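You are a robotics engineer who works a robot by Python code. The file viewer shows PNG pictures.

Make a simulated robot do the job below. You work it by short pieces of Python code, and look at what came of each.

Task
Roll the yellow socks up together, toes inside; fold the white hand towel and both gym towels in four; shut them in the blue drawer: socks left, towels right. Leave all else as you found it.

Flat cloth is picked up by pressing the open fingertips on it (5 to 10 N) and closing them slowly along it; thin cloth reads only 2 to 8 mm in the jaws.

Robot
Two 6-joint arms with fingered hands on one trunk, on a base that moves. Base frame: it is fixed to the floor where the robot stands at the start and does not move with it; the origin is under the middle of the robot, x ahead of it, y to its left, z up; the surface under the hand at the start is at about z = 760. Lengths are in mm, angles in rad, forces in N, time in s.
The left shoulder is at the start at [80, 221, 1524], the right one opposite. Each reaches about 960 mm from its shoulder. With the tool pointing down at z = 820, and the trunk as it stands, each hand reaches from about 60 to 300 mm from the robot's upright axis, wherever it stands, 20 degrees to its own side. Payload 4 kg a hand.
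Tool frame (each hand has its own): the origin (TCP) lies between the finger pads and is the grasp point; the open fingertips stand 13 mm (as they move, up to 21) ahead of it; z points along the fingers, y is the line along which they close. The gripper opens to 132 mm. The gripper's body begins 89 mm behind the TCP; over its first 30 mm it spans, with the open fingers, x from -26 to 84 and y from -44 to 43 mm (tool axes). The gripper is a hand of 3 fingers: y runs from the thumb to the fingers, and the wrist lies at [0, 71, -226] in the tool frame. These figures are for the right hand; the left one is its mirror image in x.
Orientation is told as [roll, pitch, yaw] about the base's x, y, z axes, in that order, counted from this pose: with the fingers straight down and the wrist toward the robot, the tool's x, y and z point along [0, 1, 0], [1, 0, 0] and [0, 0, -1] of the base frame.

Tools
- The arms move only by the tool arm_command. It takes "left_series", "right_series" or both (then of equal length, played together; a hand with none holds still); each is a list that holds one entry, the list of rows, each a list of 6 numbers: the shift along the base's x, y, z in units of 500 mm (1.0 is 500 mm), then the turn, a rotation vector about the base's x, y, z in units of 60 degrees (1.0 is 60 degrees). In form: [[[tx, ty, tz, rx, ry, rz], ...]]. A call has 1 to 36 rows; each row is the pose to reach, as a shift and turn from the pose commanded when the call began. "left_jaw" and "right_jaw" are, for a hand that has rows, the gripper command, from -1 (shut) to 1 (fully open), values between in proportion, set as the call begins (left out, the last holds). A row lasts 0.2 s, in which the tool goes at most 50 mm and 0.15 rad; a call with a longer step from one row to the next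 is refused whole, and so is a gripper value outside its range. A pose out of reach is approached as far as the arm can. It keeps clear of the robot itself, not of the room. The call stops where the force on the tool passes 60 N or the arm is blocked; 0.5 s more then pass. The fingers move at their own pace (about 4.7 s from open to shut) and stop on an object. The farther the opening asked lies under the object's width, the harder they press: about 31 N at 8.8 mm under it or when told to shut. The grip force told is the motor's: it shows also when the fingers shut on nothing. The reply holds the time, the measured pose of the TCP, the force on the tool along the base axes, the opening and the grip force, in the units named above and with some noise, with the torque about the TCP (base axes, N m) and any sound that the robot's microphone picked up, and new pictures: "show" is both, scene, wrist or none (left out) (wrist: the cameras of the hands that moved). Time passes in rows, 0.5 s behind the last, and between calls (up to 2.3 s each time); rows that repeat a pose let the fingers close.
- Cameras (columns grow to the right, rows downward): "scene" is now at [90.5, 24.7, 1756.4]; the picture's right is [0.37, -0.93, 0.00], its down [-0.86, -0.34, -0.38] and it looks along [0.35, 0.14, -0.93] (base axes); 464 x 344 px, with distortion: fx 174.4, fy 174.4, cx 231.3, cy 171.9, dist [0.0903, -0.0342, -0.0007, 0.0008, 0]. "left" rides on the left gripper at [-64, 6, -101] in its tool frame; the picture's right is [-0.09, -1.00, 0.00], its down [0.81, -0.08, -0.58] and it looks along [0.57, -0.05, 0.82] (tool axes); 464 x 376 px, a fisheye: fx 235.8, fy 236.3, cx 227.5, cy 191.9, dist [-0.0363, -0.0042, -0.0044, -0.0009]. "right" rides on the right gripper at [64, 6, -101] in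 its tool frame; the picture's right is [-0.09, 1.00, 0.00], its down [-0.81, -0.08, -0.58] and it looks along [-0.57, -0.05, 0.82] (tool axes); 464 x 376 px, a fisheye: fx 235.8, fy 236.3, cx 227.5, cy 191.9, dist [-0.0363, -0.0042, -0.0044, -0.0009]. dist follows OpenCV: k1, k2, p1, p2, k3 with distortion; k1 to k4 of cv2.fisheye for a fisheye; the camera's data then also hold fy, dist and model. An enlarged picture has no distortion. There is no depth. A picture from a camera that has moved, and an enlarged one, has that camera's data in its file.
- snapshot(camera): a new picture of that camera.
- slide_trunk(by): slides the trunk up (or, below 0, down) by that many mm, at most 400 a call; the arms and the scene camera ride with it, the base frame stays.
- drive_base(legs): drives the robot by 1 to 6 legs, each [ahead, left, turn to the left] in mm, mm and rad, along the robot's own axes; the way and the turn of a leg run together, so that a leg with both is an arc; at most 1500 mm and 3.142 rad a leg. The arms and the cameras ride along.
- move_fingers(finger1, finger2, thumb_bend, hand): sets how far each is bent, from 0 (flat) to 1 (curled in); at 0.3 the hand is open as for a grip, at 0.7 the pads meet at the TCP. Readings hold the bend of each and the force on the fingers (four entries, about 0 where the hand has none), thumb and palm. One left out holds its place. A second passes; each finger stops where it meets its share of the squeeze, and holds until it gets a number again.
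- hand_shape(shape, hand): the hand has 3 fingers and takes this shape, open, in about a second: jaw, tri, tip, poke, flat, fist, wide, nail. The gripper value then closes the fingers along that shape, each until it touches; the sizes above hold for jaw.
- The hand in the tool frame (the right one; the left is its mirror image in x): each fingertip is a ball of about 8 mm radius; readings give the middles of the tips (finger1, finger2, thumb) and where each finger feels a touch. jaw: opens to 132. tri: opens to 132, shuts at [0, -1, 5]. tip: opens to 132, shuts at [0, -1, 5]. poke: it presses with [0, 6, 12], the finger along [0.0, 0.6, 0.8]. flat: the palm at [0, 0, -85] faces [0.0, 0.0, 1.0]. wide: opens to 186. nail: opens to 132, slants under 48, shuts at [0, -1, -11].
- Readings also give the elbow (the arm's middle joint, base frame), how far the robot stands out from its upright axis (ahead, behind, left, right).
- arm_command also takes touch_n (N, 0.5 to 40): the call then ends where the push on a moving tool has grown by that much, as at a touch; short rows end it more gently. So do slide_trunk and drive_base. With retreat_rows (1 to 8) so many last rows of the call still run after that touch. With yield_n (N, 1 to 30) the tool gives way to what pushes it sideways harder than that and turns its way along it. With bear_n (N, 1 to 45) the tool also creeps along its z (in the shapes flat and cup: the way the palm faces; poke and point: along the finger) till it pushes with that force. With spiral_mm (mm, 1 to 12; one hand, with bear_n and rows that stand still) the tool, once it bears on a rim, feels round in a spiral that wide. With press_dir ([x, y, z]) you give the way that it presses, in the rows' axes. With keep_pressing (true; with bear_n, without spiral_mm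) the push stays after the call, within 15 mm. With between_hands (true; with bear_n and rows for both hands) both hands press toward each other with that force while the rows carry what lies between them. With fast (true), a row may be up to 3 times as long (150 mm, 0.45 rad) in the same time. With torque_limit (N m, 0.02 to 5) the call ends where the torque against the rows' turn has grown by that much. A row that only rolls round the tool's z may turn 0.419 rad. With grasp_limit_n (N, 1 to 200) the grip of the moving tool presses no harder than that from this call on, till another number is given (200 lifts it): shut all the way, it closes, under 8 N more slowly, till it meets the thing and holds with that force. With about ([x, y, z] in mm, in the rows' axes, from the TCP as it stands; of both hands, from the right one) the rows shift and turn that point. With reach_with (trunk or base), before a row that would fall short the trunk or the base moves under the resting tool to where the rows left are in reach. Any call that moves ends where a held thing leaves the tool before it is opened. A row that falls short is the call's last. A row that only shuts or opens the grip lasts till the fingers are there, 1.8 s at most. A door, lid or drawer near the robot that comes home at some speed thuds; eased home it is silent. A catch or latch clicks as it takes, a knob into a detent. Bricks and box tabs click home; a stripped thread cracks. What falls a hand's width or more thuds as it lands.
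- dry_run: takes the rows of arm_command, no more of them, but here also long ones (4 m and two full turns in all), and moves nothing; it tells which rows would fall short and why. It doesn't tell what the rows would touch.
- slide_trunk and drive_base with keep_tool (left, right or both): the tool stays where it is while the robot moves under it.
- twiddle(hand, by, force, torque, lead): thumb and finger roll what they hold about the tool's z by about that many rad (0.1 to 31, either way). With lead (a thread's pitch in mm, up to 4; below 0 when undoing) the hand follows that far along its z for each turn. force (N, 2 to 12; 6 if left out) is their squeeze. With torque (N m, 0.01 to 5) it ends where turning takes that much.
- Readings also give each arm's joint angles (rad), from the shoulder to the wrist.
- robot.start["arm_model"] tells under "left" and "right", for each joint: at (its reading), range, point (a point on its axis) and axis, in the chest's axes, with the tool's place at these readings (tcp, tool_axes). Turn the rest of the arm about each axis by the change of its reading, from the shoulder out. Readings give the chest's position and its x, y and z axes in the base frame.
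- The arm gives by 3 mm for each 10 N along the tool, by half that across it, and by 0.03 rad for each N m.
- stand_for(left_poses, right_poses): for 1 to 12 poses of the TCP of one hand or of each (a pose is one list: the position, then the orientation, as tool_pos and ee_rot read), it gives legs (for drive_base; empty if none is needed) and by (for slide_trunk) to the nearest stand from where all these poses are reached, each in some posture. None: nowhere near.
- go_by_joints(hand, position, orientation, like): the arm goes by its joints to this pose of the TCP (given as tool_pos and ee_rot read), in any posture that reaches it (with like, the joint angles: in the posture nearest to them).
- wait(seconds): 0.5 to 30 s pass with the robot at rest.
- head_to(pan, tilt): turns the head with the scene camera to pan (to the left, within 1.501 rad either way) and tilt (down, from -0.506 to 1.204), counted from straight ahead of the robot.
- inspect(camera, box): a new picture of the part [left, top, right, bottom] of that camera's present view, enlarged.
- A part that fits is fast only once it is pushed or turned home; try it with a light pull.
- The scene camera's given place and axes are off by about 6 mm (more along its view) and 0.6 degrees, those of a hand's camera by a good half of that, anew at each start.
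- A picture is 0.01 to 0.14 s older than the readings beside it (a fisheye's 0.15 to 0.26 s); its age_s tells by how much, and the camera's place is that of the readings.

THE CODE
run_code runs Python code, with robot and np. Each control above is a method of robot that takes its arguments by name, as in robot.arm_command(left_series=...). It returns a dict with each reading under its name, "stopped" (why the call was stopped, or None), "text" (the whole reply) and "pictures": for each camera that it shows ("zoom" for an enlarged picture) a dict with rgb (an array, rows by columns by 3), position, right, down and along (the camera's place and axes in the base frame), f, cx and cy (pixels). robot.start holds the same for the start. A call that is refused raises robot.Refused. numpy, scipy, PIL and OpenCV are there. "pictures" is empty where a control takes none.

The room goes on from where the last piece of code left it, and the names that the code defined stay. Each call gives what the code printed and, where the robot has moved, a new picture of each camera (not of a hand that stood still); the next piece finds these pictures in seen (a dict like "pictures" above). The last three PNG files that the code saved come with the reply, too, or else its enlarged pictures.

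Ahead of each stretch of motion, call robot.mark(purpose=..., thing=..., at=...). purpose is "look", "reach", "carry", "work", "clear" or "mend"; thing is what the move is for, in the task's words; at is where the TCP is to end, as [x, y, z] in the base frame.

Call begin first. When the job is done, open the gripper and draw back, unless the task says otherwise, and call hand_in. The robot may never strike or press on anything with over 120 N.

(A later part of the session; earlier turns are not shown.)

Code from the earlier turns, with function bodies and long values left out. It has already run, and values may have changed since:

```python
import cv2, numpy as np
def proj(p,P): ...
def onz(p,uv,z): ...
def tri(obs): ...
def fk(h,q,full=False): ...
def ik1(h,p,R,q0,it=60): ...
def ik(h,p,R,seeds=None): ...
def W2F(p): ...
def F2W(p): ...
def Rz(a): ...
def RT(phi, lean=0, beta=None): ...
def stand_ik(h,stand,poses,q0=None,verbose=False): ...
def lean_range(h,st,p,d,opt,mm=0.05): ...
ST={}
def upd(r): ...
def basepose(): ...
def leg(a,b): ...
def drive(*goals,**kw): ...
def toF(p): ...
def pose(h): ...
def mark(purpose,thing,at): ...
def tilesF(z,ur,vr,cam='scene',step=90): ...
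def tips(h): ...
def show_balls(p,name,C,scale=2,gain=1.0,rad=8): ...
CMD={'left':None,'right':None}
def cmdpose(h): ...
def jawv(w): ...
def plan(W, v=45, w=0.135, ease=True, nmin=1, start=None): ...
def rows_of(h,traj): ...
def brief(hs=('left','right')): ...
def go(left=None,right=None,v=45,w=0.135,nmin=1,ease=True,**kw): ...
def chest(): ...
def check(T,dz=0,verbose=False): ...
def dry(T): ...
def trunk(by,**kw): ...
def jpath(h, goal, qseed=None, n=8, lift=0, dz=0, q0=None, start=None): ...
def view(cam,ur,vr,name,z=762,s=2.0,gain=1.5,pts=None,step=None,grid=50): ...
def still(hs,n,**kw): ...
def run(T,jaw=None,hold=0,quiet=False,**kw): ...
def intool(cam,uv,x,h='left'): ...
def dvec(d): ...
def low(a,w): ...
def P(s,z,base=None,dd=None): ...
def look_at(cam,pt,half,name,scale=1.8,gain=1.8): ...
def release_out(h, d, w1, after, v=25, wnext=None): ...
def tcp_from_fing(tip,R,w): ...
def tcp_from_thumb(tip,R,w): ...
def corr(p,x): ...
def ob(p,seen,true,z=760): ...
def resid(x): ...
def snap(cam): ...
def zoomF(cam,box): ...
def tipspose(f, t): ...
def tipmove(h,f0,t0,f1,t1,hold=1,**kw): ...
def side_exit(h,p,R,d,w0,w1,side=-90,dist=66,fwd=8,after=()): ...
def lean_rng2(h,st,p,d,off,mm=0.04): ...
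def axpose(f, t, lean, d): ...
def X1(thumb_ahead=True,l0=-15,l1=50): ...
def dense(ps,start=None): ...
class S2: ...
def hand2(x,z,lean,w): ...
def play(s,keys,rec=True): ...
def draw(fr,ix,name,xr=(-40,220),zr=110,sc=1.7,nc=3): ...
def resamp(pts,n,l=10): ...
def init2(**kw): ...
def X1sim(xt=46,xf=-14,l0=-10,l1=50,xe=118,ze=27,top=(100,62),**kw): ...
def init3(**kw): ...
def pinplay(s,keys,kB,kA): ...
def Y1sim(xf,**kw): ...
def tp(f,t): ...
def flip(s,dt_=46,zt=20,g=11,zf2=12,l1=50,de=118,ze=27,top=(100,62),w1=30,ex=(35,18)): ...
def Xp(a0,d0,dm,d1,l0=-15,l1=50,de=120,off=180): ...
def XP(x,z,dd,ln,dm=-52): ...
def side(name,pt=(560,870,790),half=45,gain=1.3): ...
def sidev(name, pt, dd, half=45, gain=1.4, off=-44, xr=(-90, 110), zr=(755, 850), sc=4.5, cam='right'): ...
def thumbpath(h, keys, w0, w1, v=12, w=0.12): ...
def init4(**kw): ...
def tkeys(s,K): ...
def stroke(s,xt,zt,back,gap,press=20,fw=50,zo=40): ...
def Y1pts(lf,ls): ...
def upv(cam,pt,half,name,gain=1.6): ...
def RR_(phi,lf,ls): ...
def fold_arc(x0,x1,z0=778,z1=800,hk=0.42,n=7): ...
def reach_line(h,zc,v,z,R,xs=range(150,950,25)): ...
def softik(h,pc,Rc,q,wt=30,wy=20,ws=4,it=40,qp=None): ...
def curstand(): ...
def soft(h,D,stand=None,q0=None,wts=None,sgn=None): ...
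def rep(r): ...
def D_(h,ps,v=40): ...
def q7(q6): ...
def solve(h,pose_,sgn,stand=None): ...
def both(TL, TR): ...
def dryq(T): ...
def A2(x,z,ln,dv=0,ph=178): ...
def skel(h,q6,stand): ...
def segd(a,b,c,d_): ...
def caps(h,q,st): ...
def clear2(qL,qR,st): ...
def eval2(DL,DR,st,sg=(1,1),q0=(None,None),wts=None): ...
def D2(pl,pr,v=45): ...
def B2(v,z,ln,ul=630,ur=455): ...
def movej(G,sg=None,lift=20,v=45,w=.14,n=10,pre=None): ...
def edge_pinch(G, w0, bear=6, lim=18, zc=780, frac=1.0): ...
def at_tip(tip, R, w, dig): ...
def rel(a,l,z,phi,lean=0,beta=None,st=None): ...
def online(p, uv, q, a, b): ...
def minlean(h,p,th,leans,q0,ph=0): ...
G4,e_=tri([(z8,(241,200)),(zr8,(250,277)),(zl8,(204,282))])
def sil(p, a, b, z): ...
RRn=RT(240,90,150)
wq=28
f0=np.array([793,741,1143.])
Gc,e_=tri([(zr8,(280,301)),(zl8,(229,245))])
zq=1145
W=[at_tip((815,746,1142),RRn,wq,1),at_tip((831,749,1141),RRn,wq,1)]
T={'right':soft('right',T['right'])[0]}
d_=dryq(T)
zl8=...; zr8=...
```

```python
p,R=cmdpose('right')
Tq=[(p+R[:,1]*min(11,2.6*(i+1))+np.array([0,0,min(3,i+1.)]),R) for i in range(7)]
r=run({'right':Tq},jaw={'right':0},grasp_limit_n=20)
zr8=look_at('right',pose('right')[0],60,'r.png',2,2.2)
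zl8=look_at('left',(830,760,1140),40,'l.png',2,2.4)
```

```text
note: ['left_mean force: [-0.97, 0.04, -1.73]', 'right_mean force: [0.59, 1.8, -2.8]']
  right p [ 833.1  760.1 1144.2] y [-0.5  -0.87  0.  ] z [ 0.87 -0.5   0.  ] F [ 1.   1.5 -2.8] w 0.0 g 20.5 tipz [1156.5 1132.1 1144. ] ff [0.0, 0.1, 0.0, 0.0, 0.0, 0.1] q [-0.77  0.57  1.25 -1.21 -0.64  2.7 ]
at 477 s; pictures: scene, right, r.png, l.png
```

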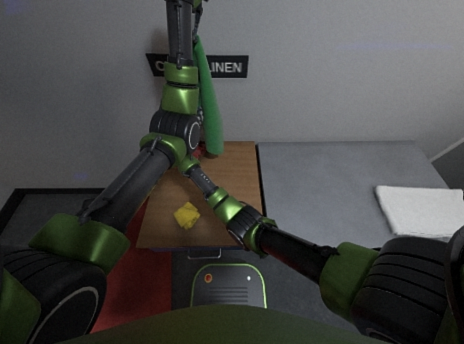

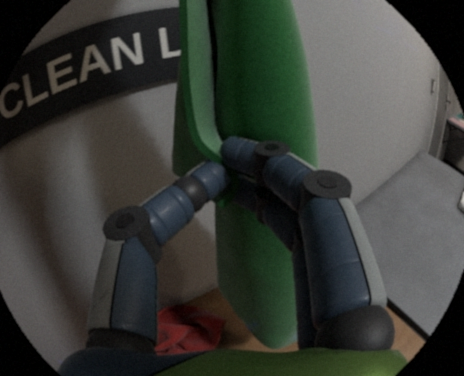

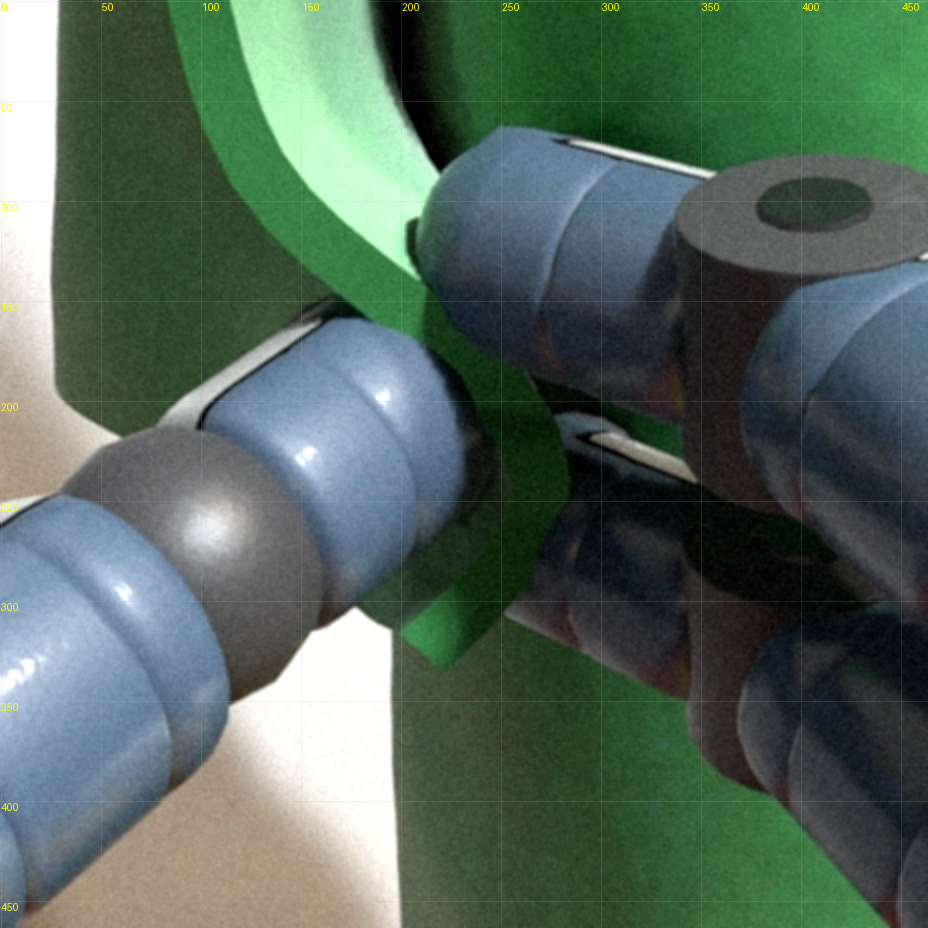

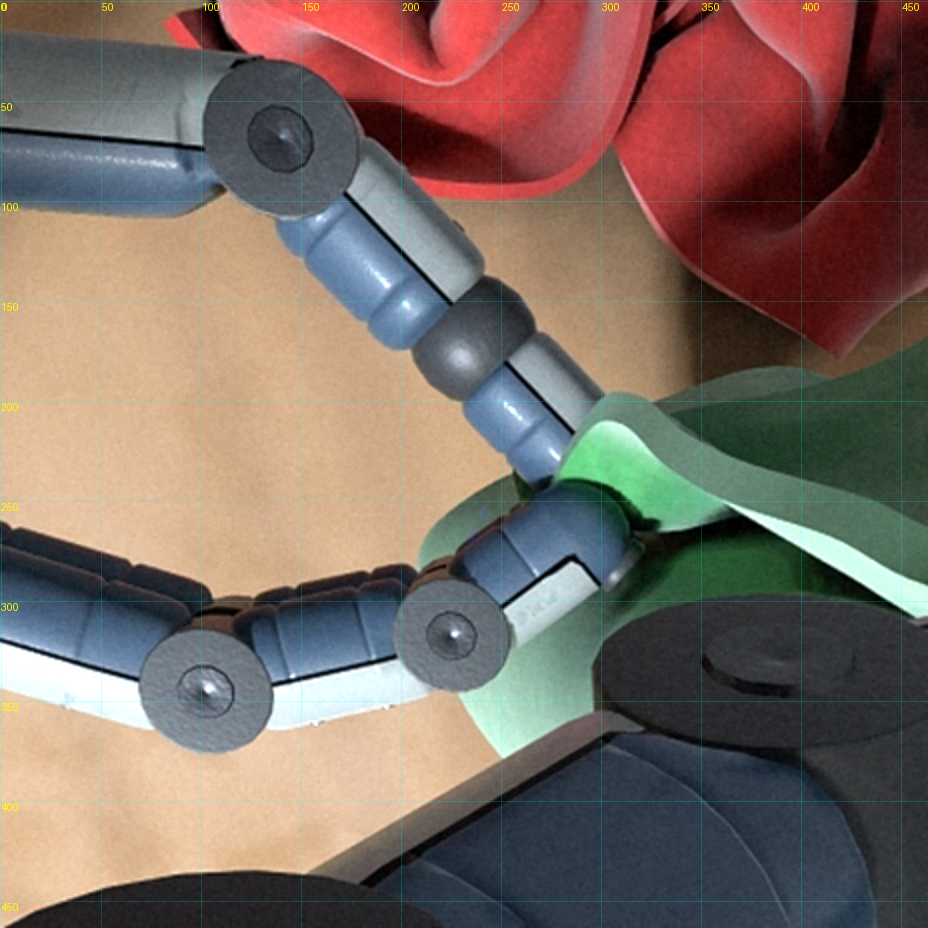

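```python
st=curstand(); qL0=ST['left_joint angles']; qR0=ST['right_joint angles']; res=[]
for dz in (0,100,180):
  for al in (195,210,225):
    for (uL,vL) in ((860,640),(860,560),(800,620)):
      for lnR in (40,65):
        pL=np.array([uL,vL,1240.]); pR=pL+dvec(al)*252; s_=(st[0],st[1],st[2],st[3]+dz)
        RL_=RT(168,20,200); RR__=RT(al+90,lnR,al)
        e=eval2([(pL,RL_)]*3,[(pR,RR__)]*3,s_,q0=(qL0,q7([-.2,.4,1.9,0,-1.3,1.5])))
        res.append((round(e[4]),dz,al,uL,vL,lnR,e[0][1][-1].round().tolist(),e[1][1][-1].round().tolist(),round(max(e[0][2][-1],e[1][2][-1])),round(e[5]),e[1][3][-1].round(2)))
for r_ in res: print(r_)
```

```text
(-31, 0, 195, 860, 640, 40, [5.0, 17.0], [21.0, 55.0], 1, 217, array([-0.78,  0.48,  2.27, -0.68, -1.87,  2.08]))
(50, 0, 195, 860, 640, 65, [5.0, 17.0], [9.0, -34.0], 0, 324, array([ 0.11,  0.34,  2.27,  1.61, -1.87,  1.45]))
(83, 0, 195, 860, 560, 40, [6.0, 23.0], [25.0, -12.0], 0, 359, array([ 0.28,  0.43,  2.27,  1.64, -1.87,  1.98]))
(83, 0, 195, 860, 560, 65, [6.0, 23.0], [12.0, -29.0], 0, 332, array([ 0.34,  0.29,  2.27,  1.75, -1.87,  1.4 ]))
(-42, 0, 195, 800, 620, 40, [7.0, 18.0], [33.0, 66.0], 1, 182, array([-0.93,  0.39,  2.27, -1.07, -1.87,  2.08]))
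(-42, 0, 195, 800, 620, 65, [7.0, 18.0], [17.0, 71.0], 1, 182, array([-0.93,  0.39,  2.27, -1.08, -1.87,  2.09]))
(112, 0, 210, 860, 640, 40, [5.0, 17.0], [19.0, 2.0], 0, 357, array([ 0.2 ,  0.43,  2.27,  1.5 , -1.87,  1.82]))
(112, 0, 210, 860, 640, 65, [5.0, 17.0], [5.0, -12.0], 0, 334, array([ 0.25,  0.33,  2.27,  1.58, -1.87,  1.34]))
(138, 0, 210, 860, 560, 40, [6.0, 23.0], [22.0, 8.0], 0, 359, array([ 0.41,  0.4 ,  2.27,  1.59, -1.87,  1.76]))
(138, 0, 210, 860, 560, 65, [6.0, 23.0], [7.0, -4.0], 0, 343, array([ 0.45,  0.3 ,  2.27,  1.65, -1.87,  1.3 ]))
(106, 0, 210, 800, 620, 40, [7.0, 18.0], [31.0, -5.0], 0, 340, array([ 0.34,  0.37,  2.27,  1.85, -1.87,  1.93]))
(106, 0, 210, 800, 620, 65, [7.0, 18.0], [19.0, -20.0], 0, 314, array([ 0.39,  0.22,  2.27,  1.93, -1.87,  1.36]))
(165, 0, 225, 860, 640, 40, [5.0, 17.0], [17.0, 22.0], 0, 363, array([ 0.27,  0.43,  2.24,  1.38, -1.87,  1.6 ]))
(165, 0, 225, 860, 640, 65, [5.0, 17.0], [4.0, 8.0], 0, 354, array([ 0.33,  0.38,  2.17,  1.55, -1.87,  1.23]))
(168, 0, 225, 860, 560, 40, [6.0, 23.0], [20.0, 28.0], 0, 359, array([ 0.45,  0.42,  2.23,  1.43, -1.87,  1.54]))
(168, 0, 225, 860, 560, 65, [6.0, 23.0], [7.0, 15.0], 0, 359, array([ 0.51,  0.37,  2.14,  1.61, -1.87,  1.18]))
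(158, 0, 225, 800, 620, 40, [7.0, 18.0], [26.0, 16.0], 0, 340, array([ 0.44,  0.36,  2.27,  1.73, -1.87,  1.69]))
(158, 0, 225, 800, 620, 65, [7.0, 18.0], [11.0, 6.0], 0, 331, array([ 0.47,  0.25,  2.27,  1.76, -1.87,  1.25]))
(77, 100, 195, 860, 640, 40, [3.0, 18.0], [15.0, -12.0], 0, 289, array([-0.  ,  0.24,  2.27,  1.25, -1.87,  1.76]))
(79, 100, 195, 860, 640, 65, [3.0, 18.0], [6.0, -26.0], 0, 253, array([ 0.09,  0.05,  2.27,  1.4 , -1.74,  1.08]))
(107, 100, 195, 860, 560, 40, [4.0, 24.0], [20.0, -9.0], 0, 295, array([ 0.25,  0.18,  2.27,  1.44, -1.87,  1.66]))
(107, 100, 195, 860, 560, 65, [4.0, 24.0], [6.0, -22.0], 0, 263, array([ 0.31,  0.05,  2.27,  1.49, -1.85,  1.06]))
(-36, 100, 195, 800, 620, 40, [5.0, 21.0], [27.0, 59.0], 1, 188, array([-0.86,  0.22,  2.27, -0.79, -1.87,  2.24]))
(-39, 100, 195, 800, 620, 65, [5.0, 21.0], [17.0, 61.0], 1, 202, array([-0.98, -0.02,  2.27, -1.07, -1.43,  2.35]))
(133, 100, 210, 860, 640, 40, [3.0, 18.0], [12.0, 4.0], 0, 295, array([ 0.15,  0.21,  2.27,  1.27, -1.87,  1.54]))
(135, 100, 210, 860, 640, 65, [3.0, 18.0], [1.0, -5.0], 0, 266, array([ 0.21,  0.08,  2.27,  1.34, -1.79,  1.05]))
(158, 100, 210, 860, 560, 40, [4.0, 24.0], [16.0, 11.0], 0, 300, array([ 0.36,  0.17,  2.27,  1.36, -1.87,  1.45]))
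(160, 100, 210, 860, 560, 65, [4.0, 24.0], [0.0, 1.0], 0, 279, array([ 0.41,  0.09,  2.26,  1.4 , -1.87,  1.03]))
(133, 100, 210, 800, 620, 40, [5.0, 21.0], [28.0, -0.0], 1, 274, array([ 0.35,  0.08,  2.27,  1.66, -1.87,  1.54]))
(133, 100, 210, 800, 620, 65, [5.0, 21.0], [13.0, -11.0], 0, 240, array([ 0.39, -0.05,  2.27,  1.66, -1.87,  0.94]))
(165, 100, 225, 860, 640, 40, [3.0, 18.0], [12.0, 22.0], 0, 309, array([ 0.23,  0.25,  2.2 ,  1.19, -1.87,  1.35]))
(171, 100, 225, 860, 640, 65, [3.0, 18.0], [3.0, 8.0], 0, 305, array([ 0.33,  0.2 ,  2.08,  1.44, -1.87,  0.94]))
(173, 100, 225, 860, 560, 40, [4.0, 24.0], [14.0, 29.0], 0, 319, array([ 0.41,  0.23,  2.2 ,  1.22, -1.87,  1.28]))
(173, 100, 225, 860, 560, 65, [4.0, 24.0], [5.0, 16.0], 0, 314, array([ 0.5 ,  0.19,  2.06,  1.47, -1.87,  0.9 ]))
(169, 100, 225, 800, 620, 40, [5.0, 21.0], [22.0, 20.0], 0, 285, array([ 0.41,  0.11,  2.27,  1.5 , -1.87,  1.34]))
(169, 100, 225, 800, 620, 65, [5.0, 21.0], [5.0, 13.0], 0, 264, array([ 0.44,  0.03,  2.27,  1.49, -1.87,  0.95]))
(60, 180, 195, 860, 640, 40, [2.0, 18.0], [4.0, -7.0], 0, 249, array([-0.13,  0.09,  2.27,  0.9 , -1.81,  1.56]))
(100, 180, 195, 860, 640, 65, [2.0, 18.0], [5.0, -10.0], 0, 224, array([-0.03, -0.22,  2.27,  1.15, -1.34,  0.87]))
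(97, 180, 195, 860, 560, 40, [2.0, 24.0], [6.0, -6.0], 0, 257, array([ 0.15,  0.05,  2.27,  1.11, -1.87,  1.43]))
(128, 180, 195, 860, 560, 65, [2.0, 24.0], [3.0, -9.0], 0, 214, array([ 0.24, -0.21,  2.27,  1.25, -1.56,  0.82]))
(101, 180, 195, 800, 620, 40, [3.0, 22.0], [20.0, -17.0], 1, 238, array([ 0.12, -0.04,  2.27,  1.39, -1.87,  1.46]))
(66, 180, 195, 800, 620, 65, [3.0, 22.0], [25.0, 20.0], 0, 290, array([-0.59, -0.58,  2.27,  0.35, -0.1 ,  1.28]))
(116, 180, 210, 860, 640, 40, [2.0, 18.0], [2.0, 5.0], 0, 263, array([ 0.07,  0.1 ,  2.21,  1.02, -1.87,  1.33]))
(147, 180, 210, 860, 640, 65, [2.0, 18.0], [0.0, 0.0], 0, 231, array([ 0.18, -0.08,  2.18,  1.23, -1.64,  0.83]))
(138, 180, 210, 860, 560, 40, [2.0, 24.0], [5.0, 12.0], 0, 265, array([ 0.27,  0.06,  2.24,  1.06, -1.87,  1.25]))
(170, 180, 210, 860, 560, 65, [2.0, 24.0], [0.0, 0.0], 0, 245, array([ 0.41, -0.02,  2.12,  1.33, -1.83,  0.77]))
(154, 180, 210, 800, 620, 40, [3.0, 22.0], [17.0, 2.0], 0, 236, array([ 0.29, -0.07,  2.27,  1.37, -1.87,  1.24]))
(154, 180, 210, 800, 620, 65, [3.0, 22.0], [2.0, -5.0], 0, 214, array([ 0.33, -0.19,  2.27,  1.36, -1.81,  0.76]))
(164, 180, 225, 860, 640, 40, [2.0, 18.0], [8.0, 19.0], 0, 286, array([ 0.21,  0.16,  2.09,  1.1 , -1.87,  1.15]))
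(174, 180, 225, 860, 640, 65, [2.0, 18.0], [1.0, 7.0], 0, 283, array([ 0.33,  0.12,  1.94,  1.37, -1.87,  0.7 ]))
(172, 180, 225, 860, 560, 40, [2.0, 24.0], [10.0, 26.0], 0, 293, array([ 0.38,  0.15,  2.09,  1.11, -1.87,  1.08]))
(176, 180, 225, 860, 560, 65, [2.0, 24.0], [3.0, 15.0], 0, 289, array([ 0.5 ,  0.11,  1.93,  1.38, -1.87,  0.67]))
(173, 180, 225, 800, 620, 40, [3.0, 22.0], [10.0, 22.0], 0, 249, array([ 0.32, -0.01,  2.27,  1.16, -1.87,  1.13]))
(173, 180, 225, 800, 620, 65, [3.0, 22.0], [2.0, 12.0], 0, 239, array([ 0.43, -0.06,  2.14,  1.38, -1.87,  0.71]))
at 477 s; pictures: none, as the robot has not moved
```

```python
mark('work','green gym towel',(642,554,1250))
pL0,RL0=cmdpose('left'); pR0,RR0=cmdpose('right')
def sph(al,el,L): return L*np.array([np.cos(np.radians(el))*np.cos(np.radians(al)),np.cos(np.radians(el))*np.sin(np.radians(al)),-np.sin(np.radians(el))])
Ls=[np.array([865,735,1370.]),np.array([865,715,1315.]),np.array([862,680,1255.])]
WL=[(Ls[0],RT(163,20,212)),(Ls[1],RT(160,20,205)),(Ls[2],RT(155,20,200))]
WR=[(Ls[0]+sph(180,62,240),RT(262,88,172)),(Ls[1]+sph(200,32,243),RT(285,80,195)),(Ls[2]+sph(210,0,248),RT(296,68,206))]
T=plan({'left':WL,'right':WR},v=26,w=0.1)
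e=eval2(T['left'],T['right'],curstand(),q0=(qL0,qR0)); print(rep(e[0]),'|',rep(e[1]),np.round(e[2:],1)); print(e[1][3].round(2))
T={'left':e[0][0],'right':e[1][0]}; d_=dryq(T); print(len(T['left']),d_)
```

```text
start dev [0. 0.] max tilt 2 yaw 3 end [1. 2.] perr 0.0 dq 0.03 | start dev [0. 1.] max tilt 5 yaw 20 end [  3. -18.] perr 0.2 dq 0.56 [ 20.2   0.2  10.4 204.7]
[[-0.77  0.54  1.31 -1.15 -0.61  2.65]
 [-0.78  0.45  1.46 -1.   -0.58  2.49]
 [-0.77  0.36  1.61 -0.8  -0.56  2.3 ]
 [-0.75  0.28  1.74 -0.57 -0.55  2.09]
 [-0.72  0.21  1.87 -0.32 -0.57  1.88]
 [-0.68  0.15  2.   -0.07 -0.64  1.68]
 [-0.63  0.09  2.11  0.14 -0.72  1.52]
 [-0.55  0.04  2.21  0.34 -0.81  1.38]
 [-0.47 -0.03  2.27  0.57 -0.82  1.2 ]
 [-0.2   0.01  2.27  1.13 -1.18  0.92]
 [-0.07  0.09  2.27  1.28 -1.44  0.98]
 [ 0.01  0.18  2.27  1.37 -1.62  1.09]
 [ 0.07  0.26  2.27  1.44 -1.74  1.2 ]
 [ 0.11  0.34  2.27  1.49 -1.82  1.31]
 [ 0.13  0.38  2.27  1.51 -1.85  1.36]]
15 ['every row is in reach']
at 477 s; pictures: scene
```

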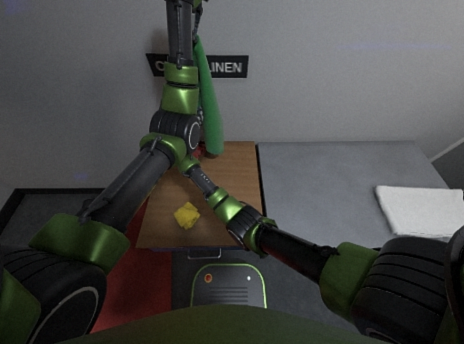

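```python
Ls=[np.array([875,735,1370.]),np.array([880,715,1315.]),np.array([878,680,1255.])]
WL=[(Ls[0],RT(163,15,212)),(Ls[1],RT(160,15,205)),(Ls[2],RT(155,15,200))]
WR=[(Ls[0]+sph(186,62,240),RT(266,88,176)),(Ls[1]+sph(206,32,243),RT(289,80,199)),(Ls[2]+sph(213,0,248),RT(300,68,210))]
T=plan({'left':WL,'right':WR},v=24,w=0.09)
e=eval2(T['left'],T['right'],curstand(),q0=(qL0,qR0)); print(rep(e[0]),'|',rep(e[1]),np.round(e[2:],1))
T={'left':e[0][0],'right':e[1][0]}; d_=dryq(T); print(len(T['left']),d_)
if 'every row' in d_[0] and e[4]>15:
    r=run(T)
    z8=look_at('scene',(770,610,1030),85,'s.png',2.2,1.8)
```

```text
start dev [0. 1.] max tilt 2 yaw 5 end [1. 3.] perr 0.0 dq 0.03 | start dev [0. 0.] max tilt 2 yaw 10 end [ 1. -8.] perr 0.1 dq 0.27 [  9.6   0.1  46.3 210.3]
16 ['every row is in reach']
  left p [ 874.2  678.4 1254.1] y [-0.86  0.49 -0.17] z [ 0.24  0.09 -0.97] F [-5.1 -2.5 -0.3] w 0.0 g 17.6 tipz [1250.8 1246.6 1253.3] ff [0.0, 0.0, 0.0, 0.0, 0.0, 0.0] q [-0.27  1.02  1.42  0.03 -1.54  2.86]
  right p [ 670.9  543.3 1254.8] y [ 0.61 -0.79 -0.02] z [ 0.72  0.57 -0.39] F [ 4.   2.9 -4.7] w 0.0 g 20.3 tipz [1263.9 1241.7 1252.4] ff [0.1, 0.0, 0.1, 0.0, 0.1, 0.0] q [ 0.14  0.38  2.28  1.41 -1.81  1.35]
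at 482 s; pictures: scene, right, left, s.png
```

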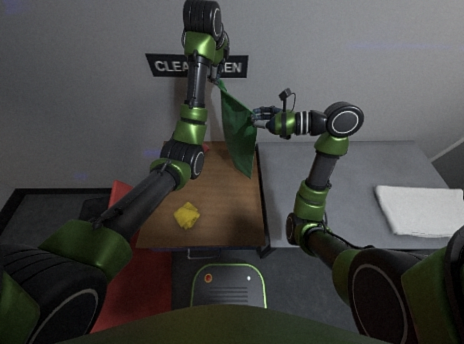

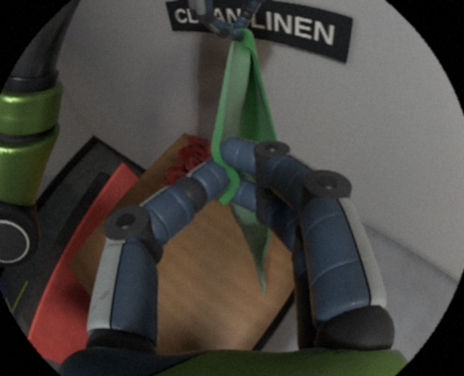

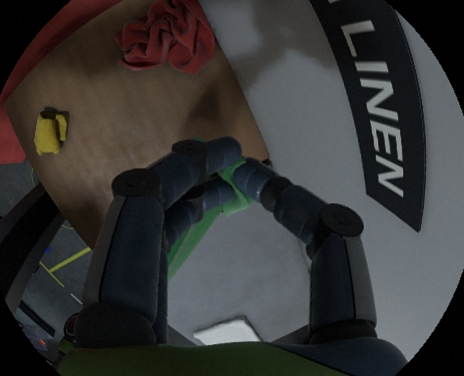

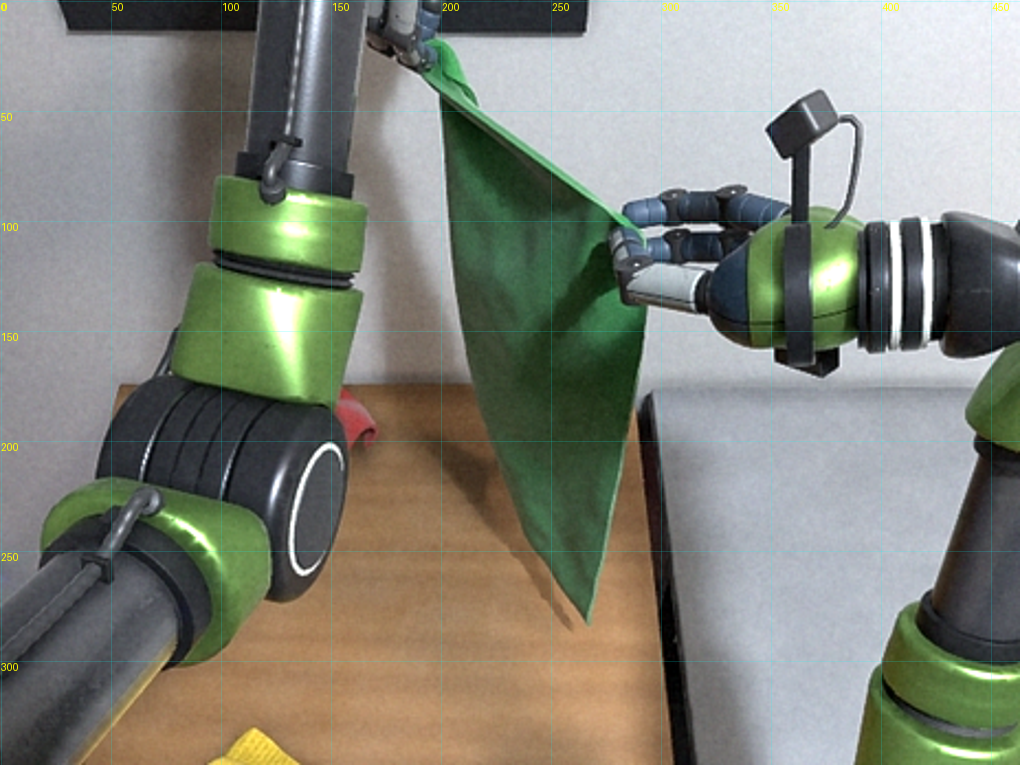

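```python
zr8=look_at('right',(800,610,1100),150,'r.png',2.2,2.2)
for uv in ((266,283),(238,243),(215,180),(203,100)): print(uv,onz(z8,uv,795)[0].round())
print(tri([(z8,(266,283)),(snap('right'),(265,293))]))
zl8=look_at('left',(850,660,1200),110,'l.png',2,2.4)
```

```text
(266, 283) [673. 537. 795.]
(238, 243) [775. 594. 795.]
(215, 180) [960. 647. 795.]
(203, 100) [1256.  682.  795.]
(array([704.15, 521.09, 733.57]), [9.604736082446946, 9.604736082447182])
at 486 s; pictures: r.png, l.png
```

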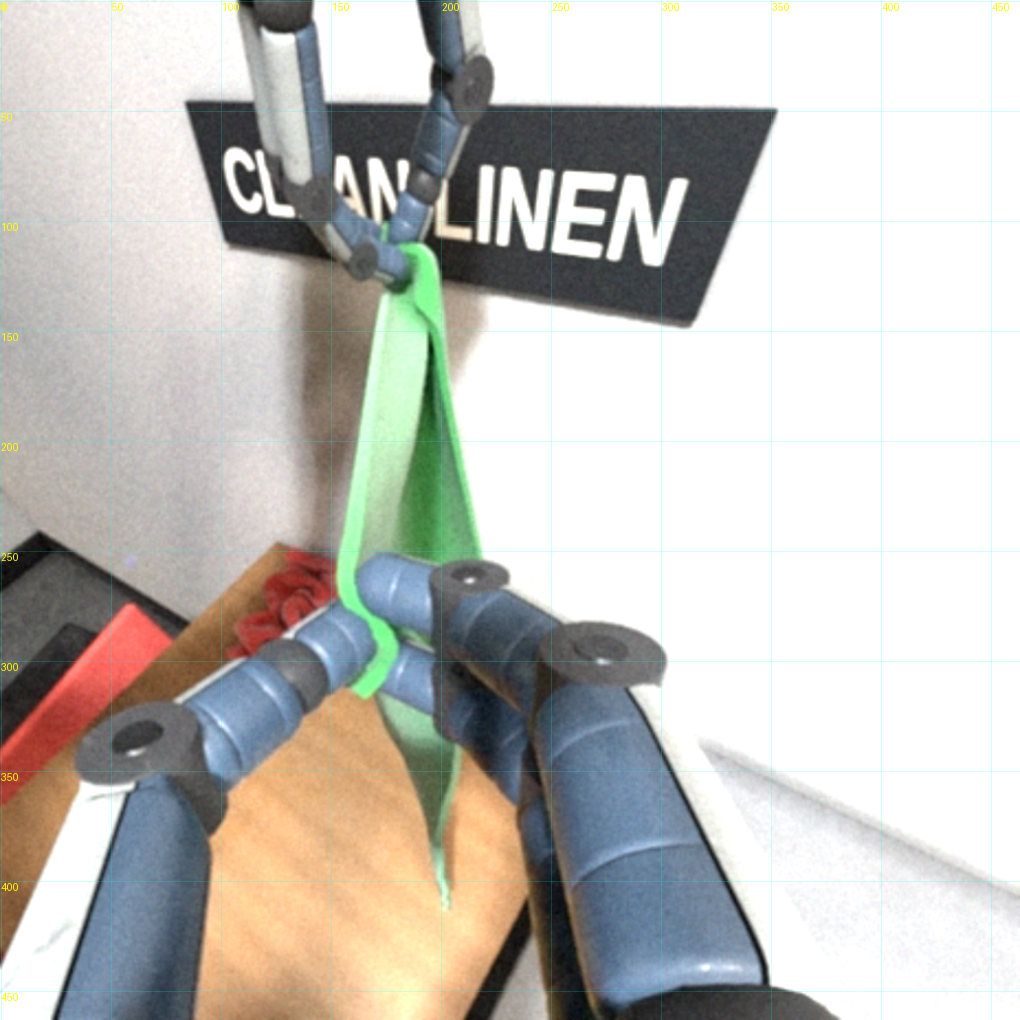

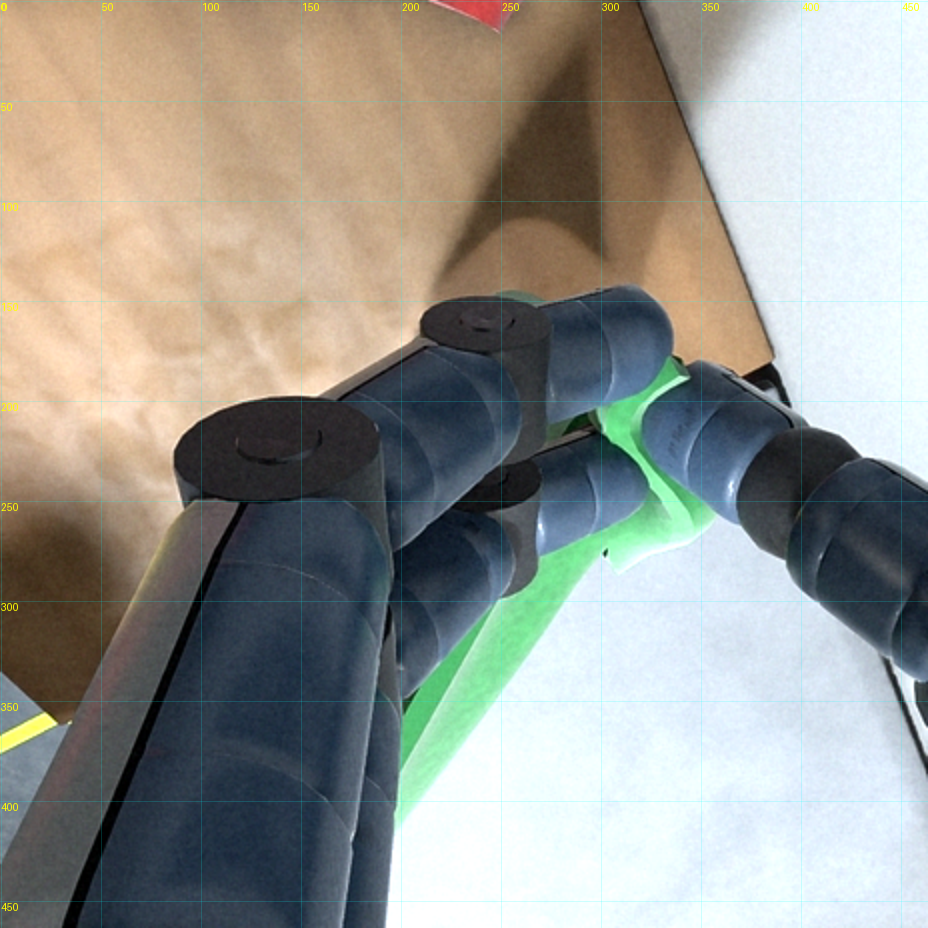

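```python
st=curstand(); b=basepose(); tgt=(-5,470,0)
sh=np.array([tgt[0]-b[0],tgt[1]-b[1],0]); s_=(st[0]+sh[0],st[1]+sh[1],0,st[3])
pL0,RL0=cmdpose('left'); pR0,RR0=cmdpose('right'); pL0=pL0+sh; pR0=pR0+sh; print(pL0,pR0)
pR1=pR0+[-15,-95,-105]; pR2=pR0+[-25,-235,-245]
WL=[(pL0,RL0),(pR1-dvec(202)*238,RT(145,15,190)),(pR2-dvec(192)*238,RT(130,10,180))]
WR=[(pR0,RR0),(pR1,RT(290,55,205)),(pR2,RT(275,30,200))]
DL,DR=D2(WL,WR,v=32)
e=eval2(DL,DR,s_,q0=(ST['left_joint angles'],ST['right_joint angles'])); print(rep(e[0]),'|',rep(e[1]),np.round(e[2:],1),e[0][3][-1].round(2),e[1][3][-1].round(2)); print(DL[-1][0],DR[-1][0])
```

```text
[ 767.72  516.65 1255.  ] [ 559.73  381.58 1255.  ]
start dev [ 0. -0.] max tilt 18 yaw 3 end [18.  0.] perr 0.6 dq 0.23 | start dev [ 0. -0.] max tilt 3 yaw 9 end [3. 9.] perr 0.0 dq 0.05 [ 17.7   0.6 114.6 288. ] [-0.62  1.12  0.33  0.27 -0.34  2.62] [ 0.52  0.12  2.06  1.05 -1.87  1.42]
[ 767.53  196.07 1010.  ] [ 534.73  146.58 1010.  ]
at 486 s; pictures: none, as the robot has not moved
```

```python
mark('carry','green gym towel',(530,150,1010))
r=drive((22,470,0)); CMD['left']=CMD['right']=None; brief()
pL0,RL0=cmdpose('left'); pR0,RR0=cmdpose('right')
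pR1=pR0+[-28,-95,-105]; pR2=pR0+[-52,-235,-245]
WL=[(pR1-dvec(202)*240,RT(145,18,180)),(pR2-dvec(192)*238,RT(130,22,170))]
WR=[(pR1,RT(290,55,205)),(pR2,RT(275,30,200))]
T=plan({'left':WL,'right':WR},v=28)
e=eval2(T['left'],T['right'],curstand(),q0=(ST['left_joint angles'],ST['right_joint angles'])); print(rep(e[0]),'|',rep(e[1]),np.round(e[2:],1))
T={'left':e[0][0],'right':e[1][0]}; d_=dryq(T); print(d_)
if 'every row' in d_[0]:
    r=run(T)
    ps=view('scene',(400,900),(50,560),'top.png',s=2,gain=1.6,z=765)
    zr8=look_at('right',(620,280,850),150,'r.png',2,2.0)
```

```text
drive [[ -82.78 -163.6     0.01]] stopped None -> [ 16.9 469.4   0.1]
  left p [ 789.7  520.6 1253.7] y [-0.86  0.48 -0.17] z [ 0.24  0.09 -0.97] F [-4.7 -2.8 -0.5] w 0.0 g 18.1 tipz [1250.4 1246.2 1252.9] ff [0.1, 0.1, 0.0, 0.0, 0.0, 0.1] q [-0.27  1.02  1.42  0.03 -1.54  2.86]
  right p [ 588.   383.4 1254.7] y [ 0.62 -0.79 -0.02] z [ 0.72  0.57 -0.39] F [ 4.1  2.3 -5.2] w 0.0 g 19.9 tipz [1263.7 1241.6 1252.3] ff [0.0, 0.0, 0.0, 0.0, 0.0, 0.0] q [ 0.14  0.38  2.28  1.41 -1.81  1.35]
start dev [0. 0.] max tilt 0 yaw 3 end [0. 0.] perr 0.0 dq 0.15 | start dev [ 0. -1.] max tilt 5 yaw 11 end [ 4. 11.] perr 0.1 dq 0.07 [ 11.2   0.1 114.  270.8]
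['every row is in reach']
  left p [ 766.5  195.3 1010.8] y [-0.59  0.75 -0.3 ] z [ 0.37 -0.07 -0.92] F [-1.4 -0.8 -0.8] w 0.0 g 17.6 tipz [1007.5 1002.2 1011.2] ff [0.1, 0.0, 0.0, 0.0, 0.1, 0.1] q [-0.67  1.03  0.56  0.03 -0.56  2.83]
  right p [ 535.6  148.5 1009.4] y [-0.06 -0.99 -0.13] z [ 0.56  0.08 -0.83] F [ 0.1  0.5 -2.4] w 0.0 g 20.2 tipz [1010.8  997.4 1005.6] ff [0.1, 0.0, 0.1, 0.1, 0.1, 0.0] q [ 0.55  0.04  2.15  1.06 -1.86  1.42]
at 494 s; pictures: scene, right, left, top.png, r.png
```

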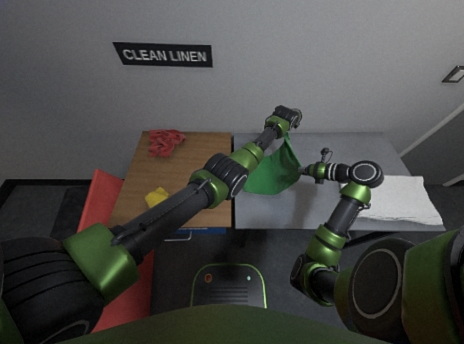

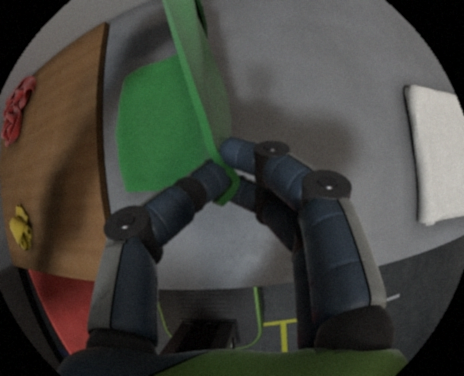

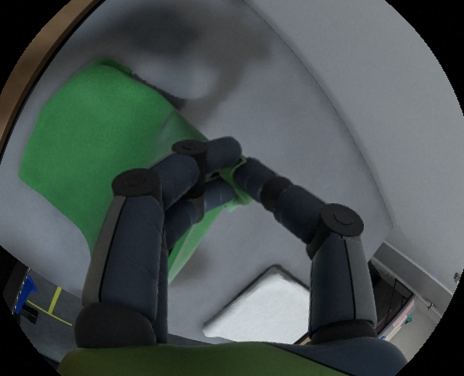

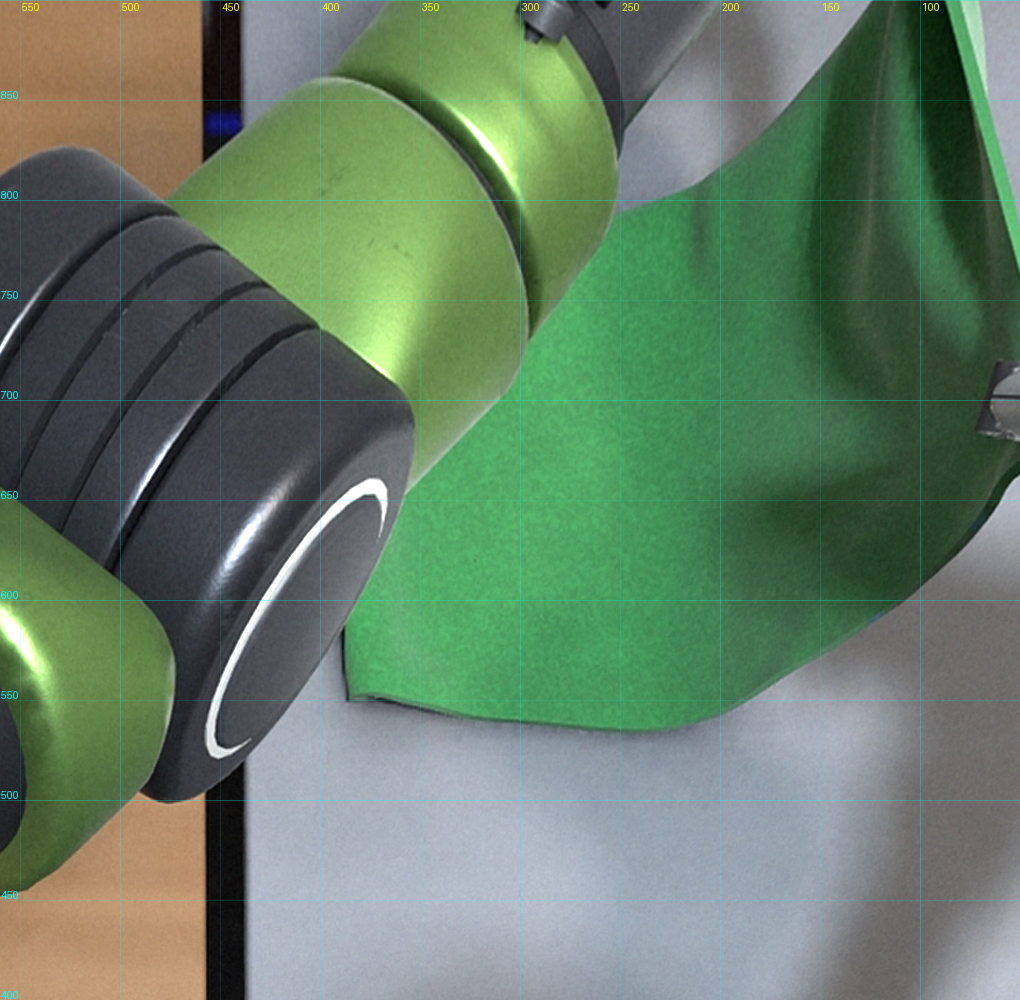

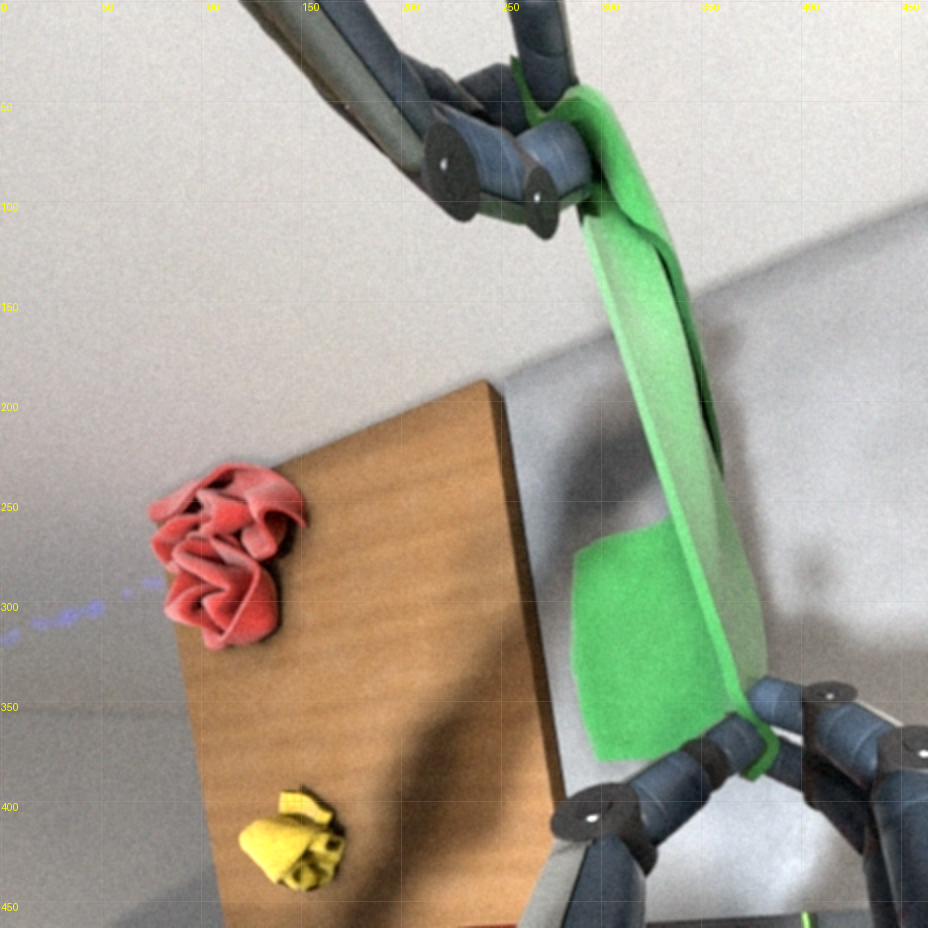

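```python
view('left',(480,900),(130,470),'l.png',z=765,s=2.4,gain=1.8,step=120)
zl8=look_at('left',(790,330,765),55,'r.png',2,2.2)
```

```text
at 494 s; pictures: l.png, r.png
```

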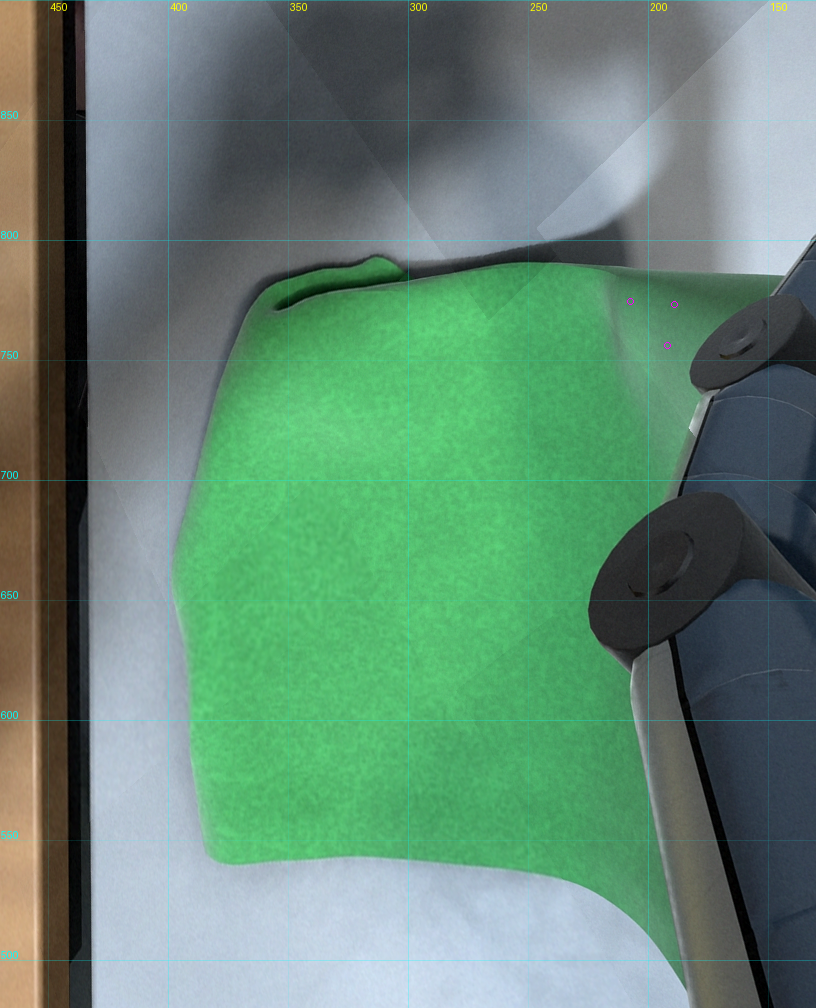

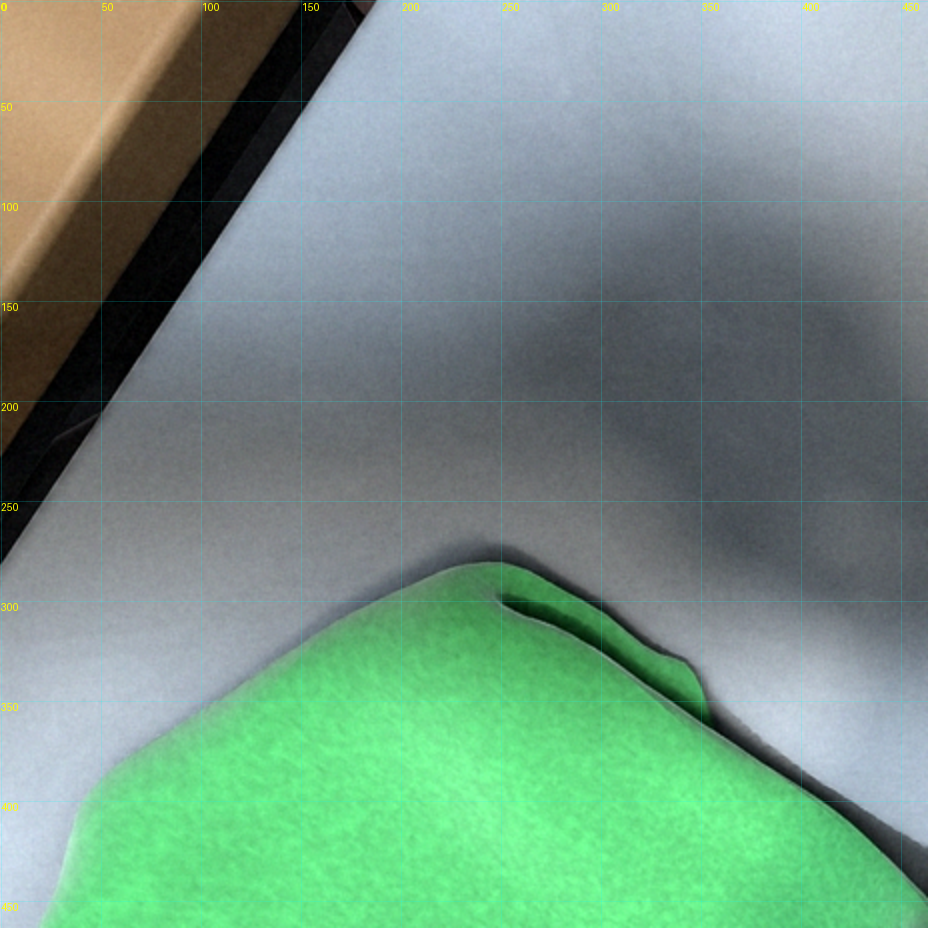

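```python
mark('reach','green gym towel',(560,373,778))
p,R=cmdpose('left'); RLg=RT(137)
c=np.array([547,386,0.])+dvec(-43)*17
T=plan({'left':[(p+[-10,25,25],R),((660,330,960),RT(135,8,170)),(c+[0,0,830],RLg)]},v=38)['left']
T={'left':[(p,R)]*2+soft('left',T)[0]}; d_=dryq(T); print(d_,rep(soft('left',T['left'])))
if 'every row' in d_[0]:
    r=run(T,jaw={'left':30})
    view('left',(490,630),(310,450),'l.png',z=765,s=5,gain=1.6,grid=10,step=120)
    ps=view('scene',(400,900),(0,510),'top.png',s=1.6,gain=1.6,z=765)
```

```text
['every row is in reach'] start dev [ 0. -0.] max tilt 0 yaw 0 end [0. 0.] perr 0.0 dq 0.25
  left p [558.1 374.4 830.6] y [-0.69  0.73 -0.  ] z [-0.   -0.01 -1.  ] F [-1.3 -1.  -0.2] w 29.8 g 0.1 tipz [825.4 825.2 826.9] ff [0.0, 0.0, 0.0, 0.0, 0.0, 0.0] q [-0.57  0.28  1.44  0.19 -1.04  2.86]
at 499 s; pictures: scene, left, l.png, top.png
```

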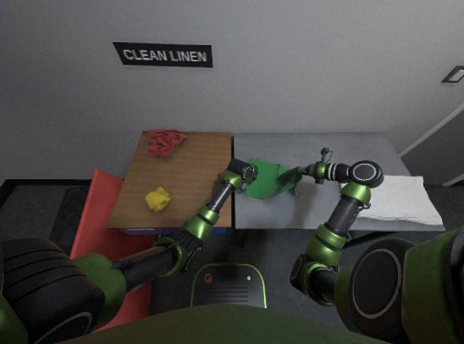

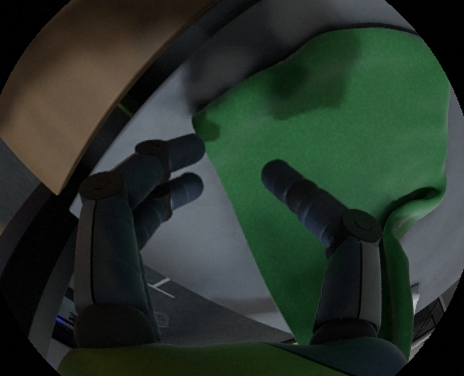

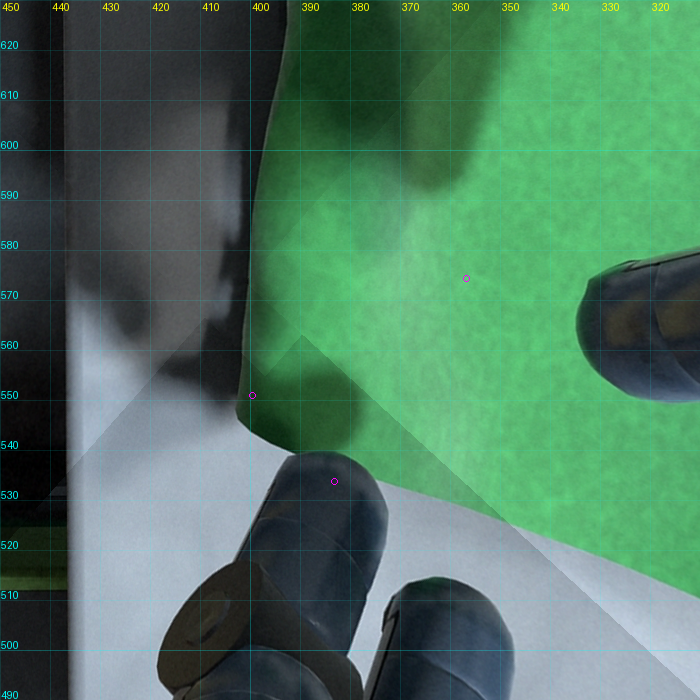

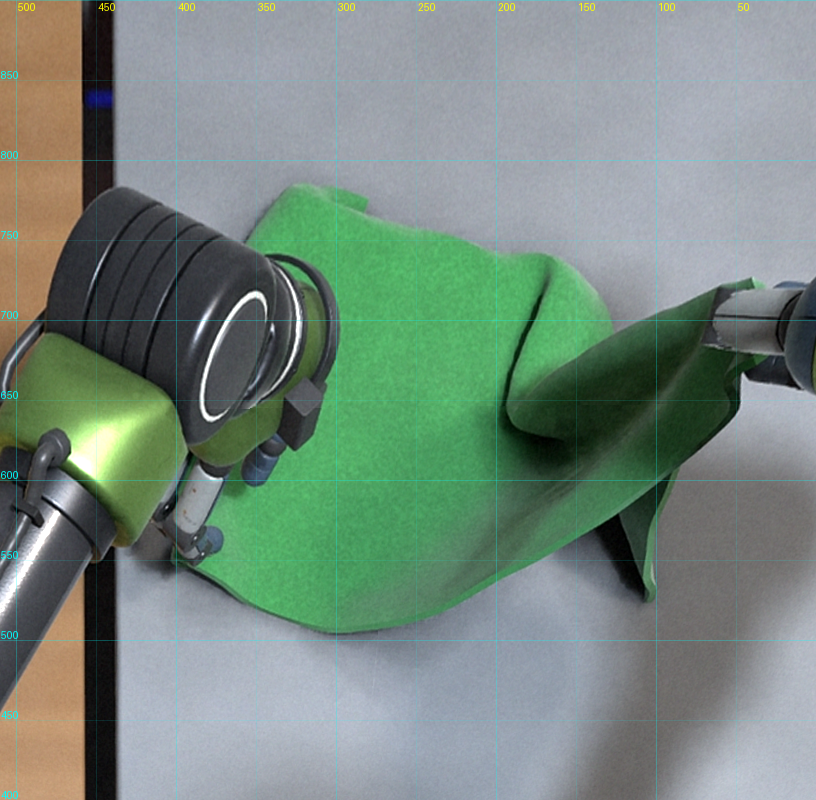

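```python
zl8=look_at('left',(560,395,765),35,'l.png',2,2.2)
zr8=look_at('right',(560,395,765),22,'r.png',2,2.0)
z8=look_at('scene',(550,385,765),8,'s.png',2,2.2)
```

```text
at 499 s; pictures: l.png, r.png, s.png
```

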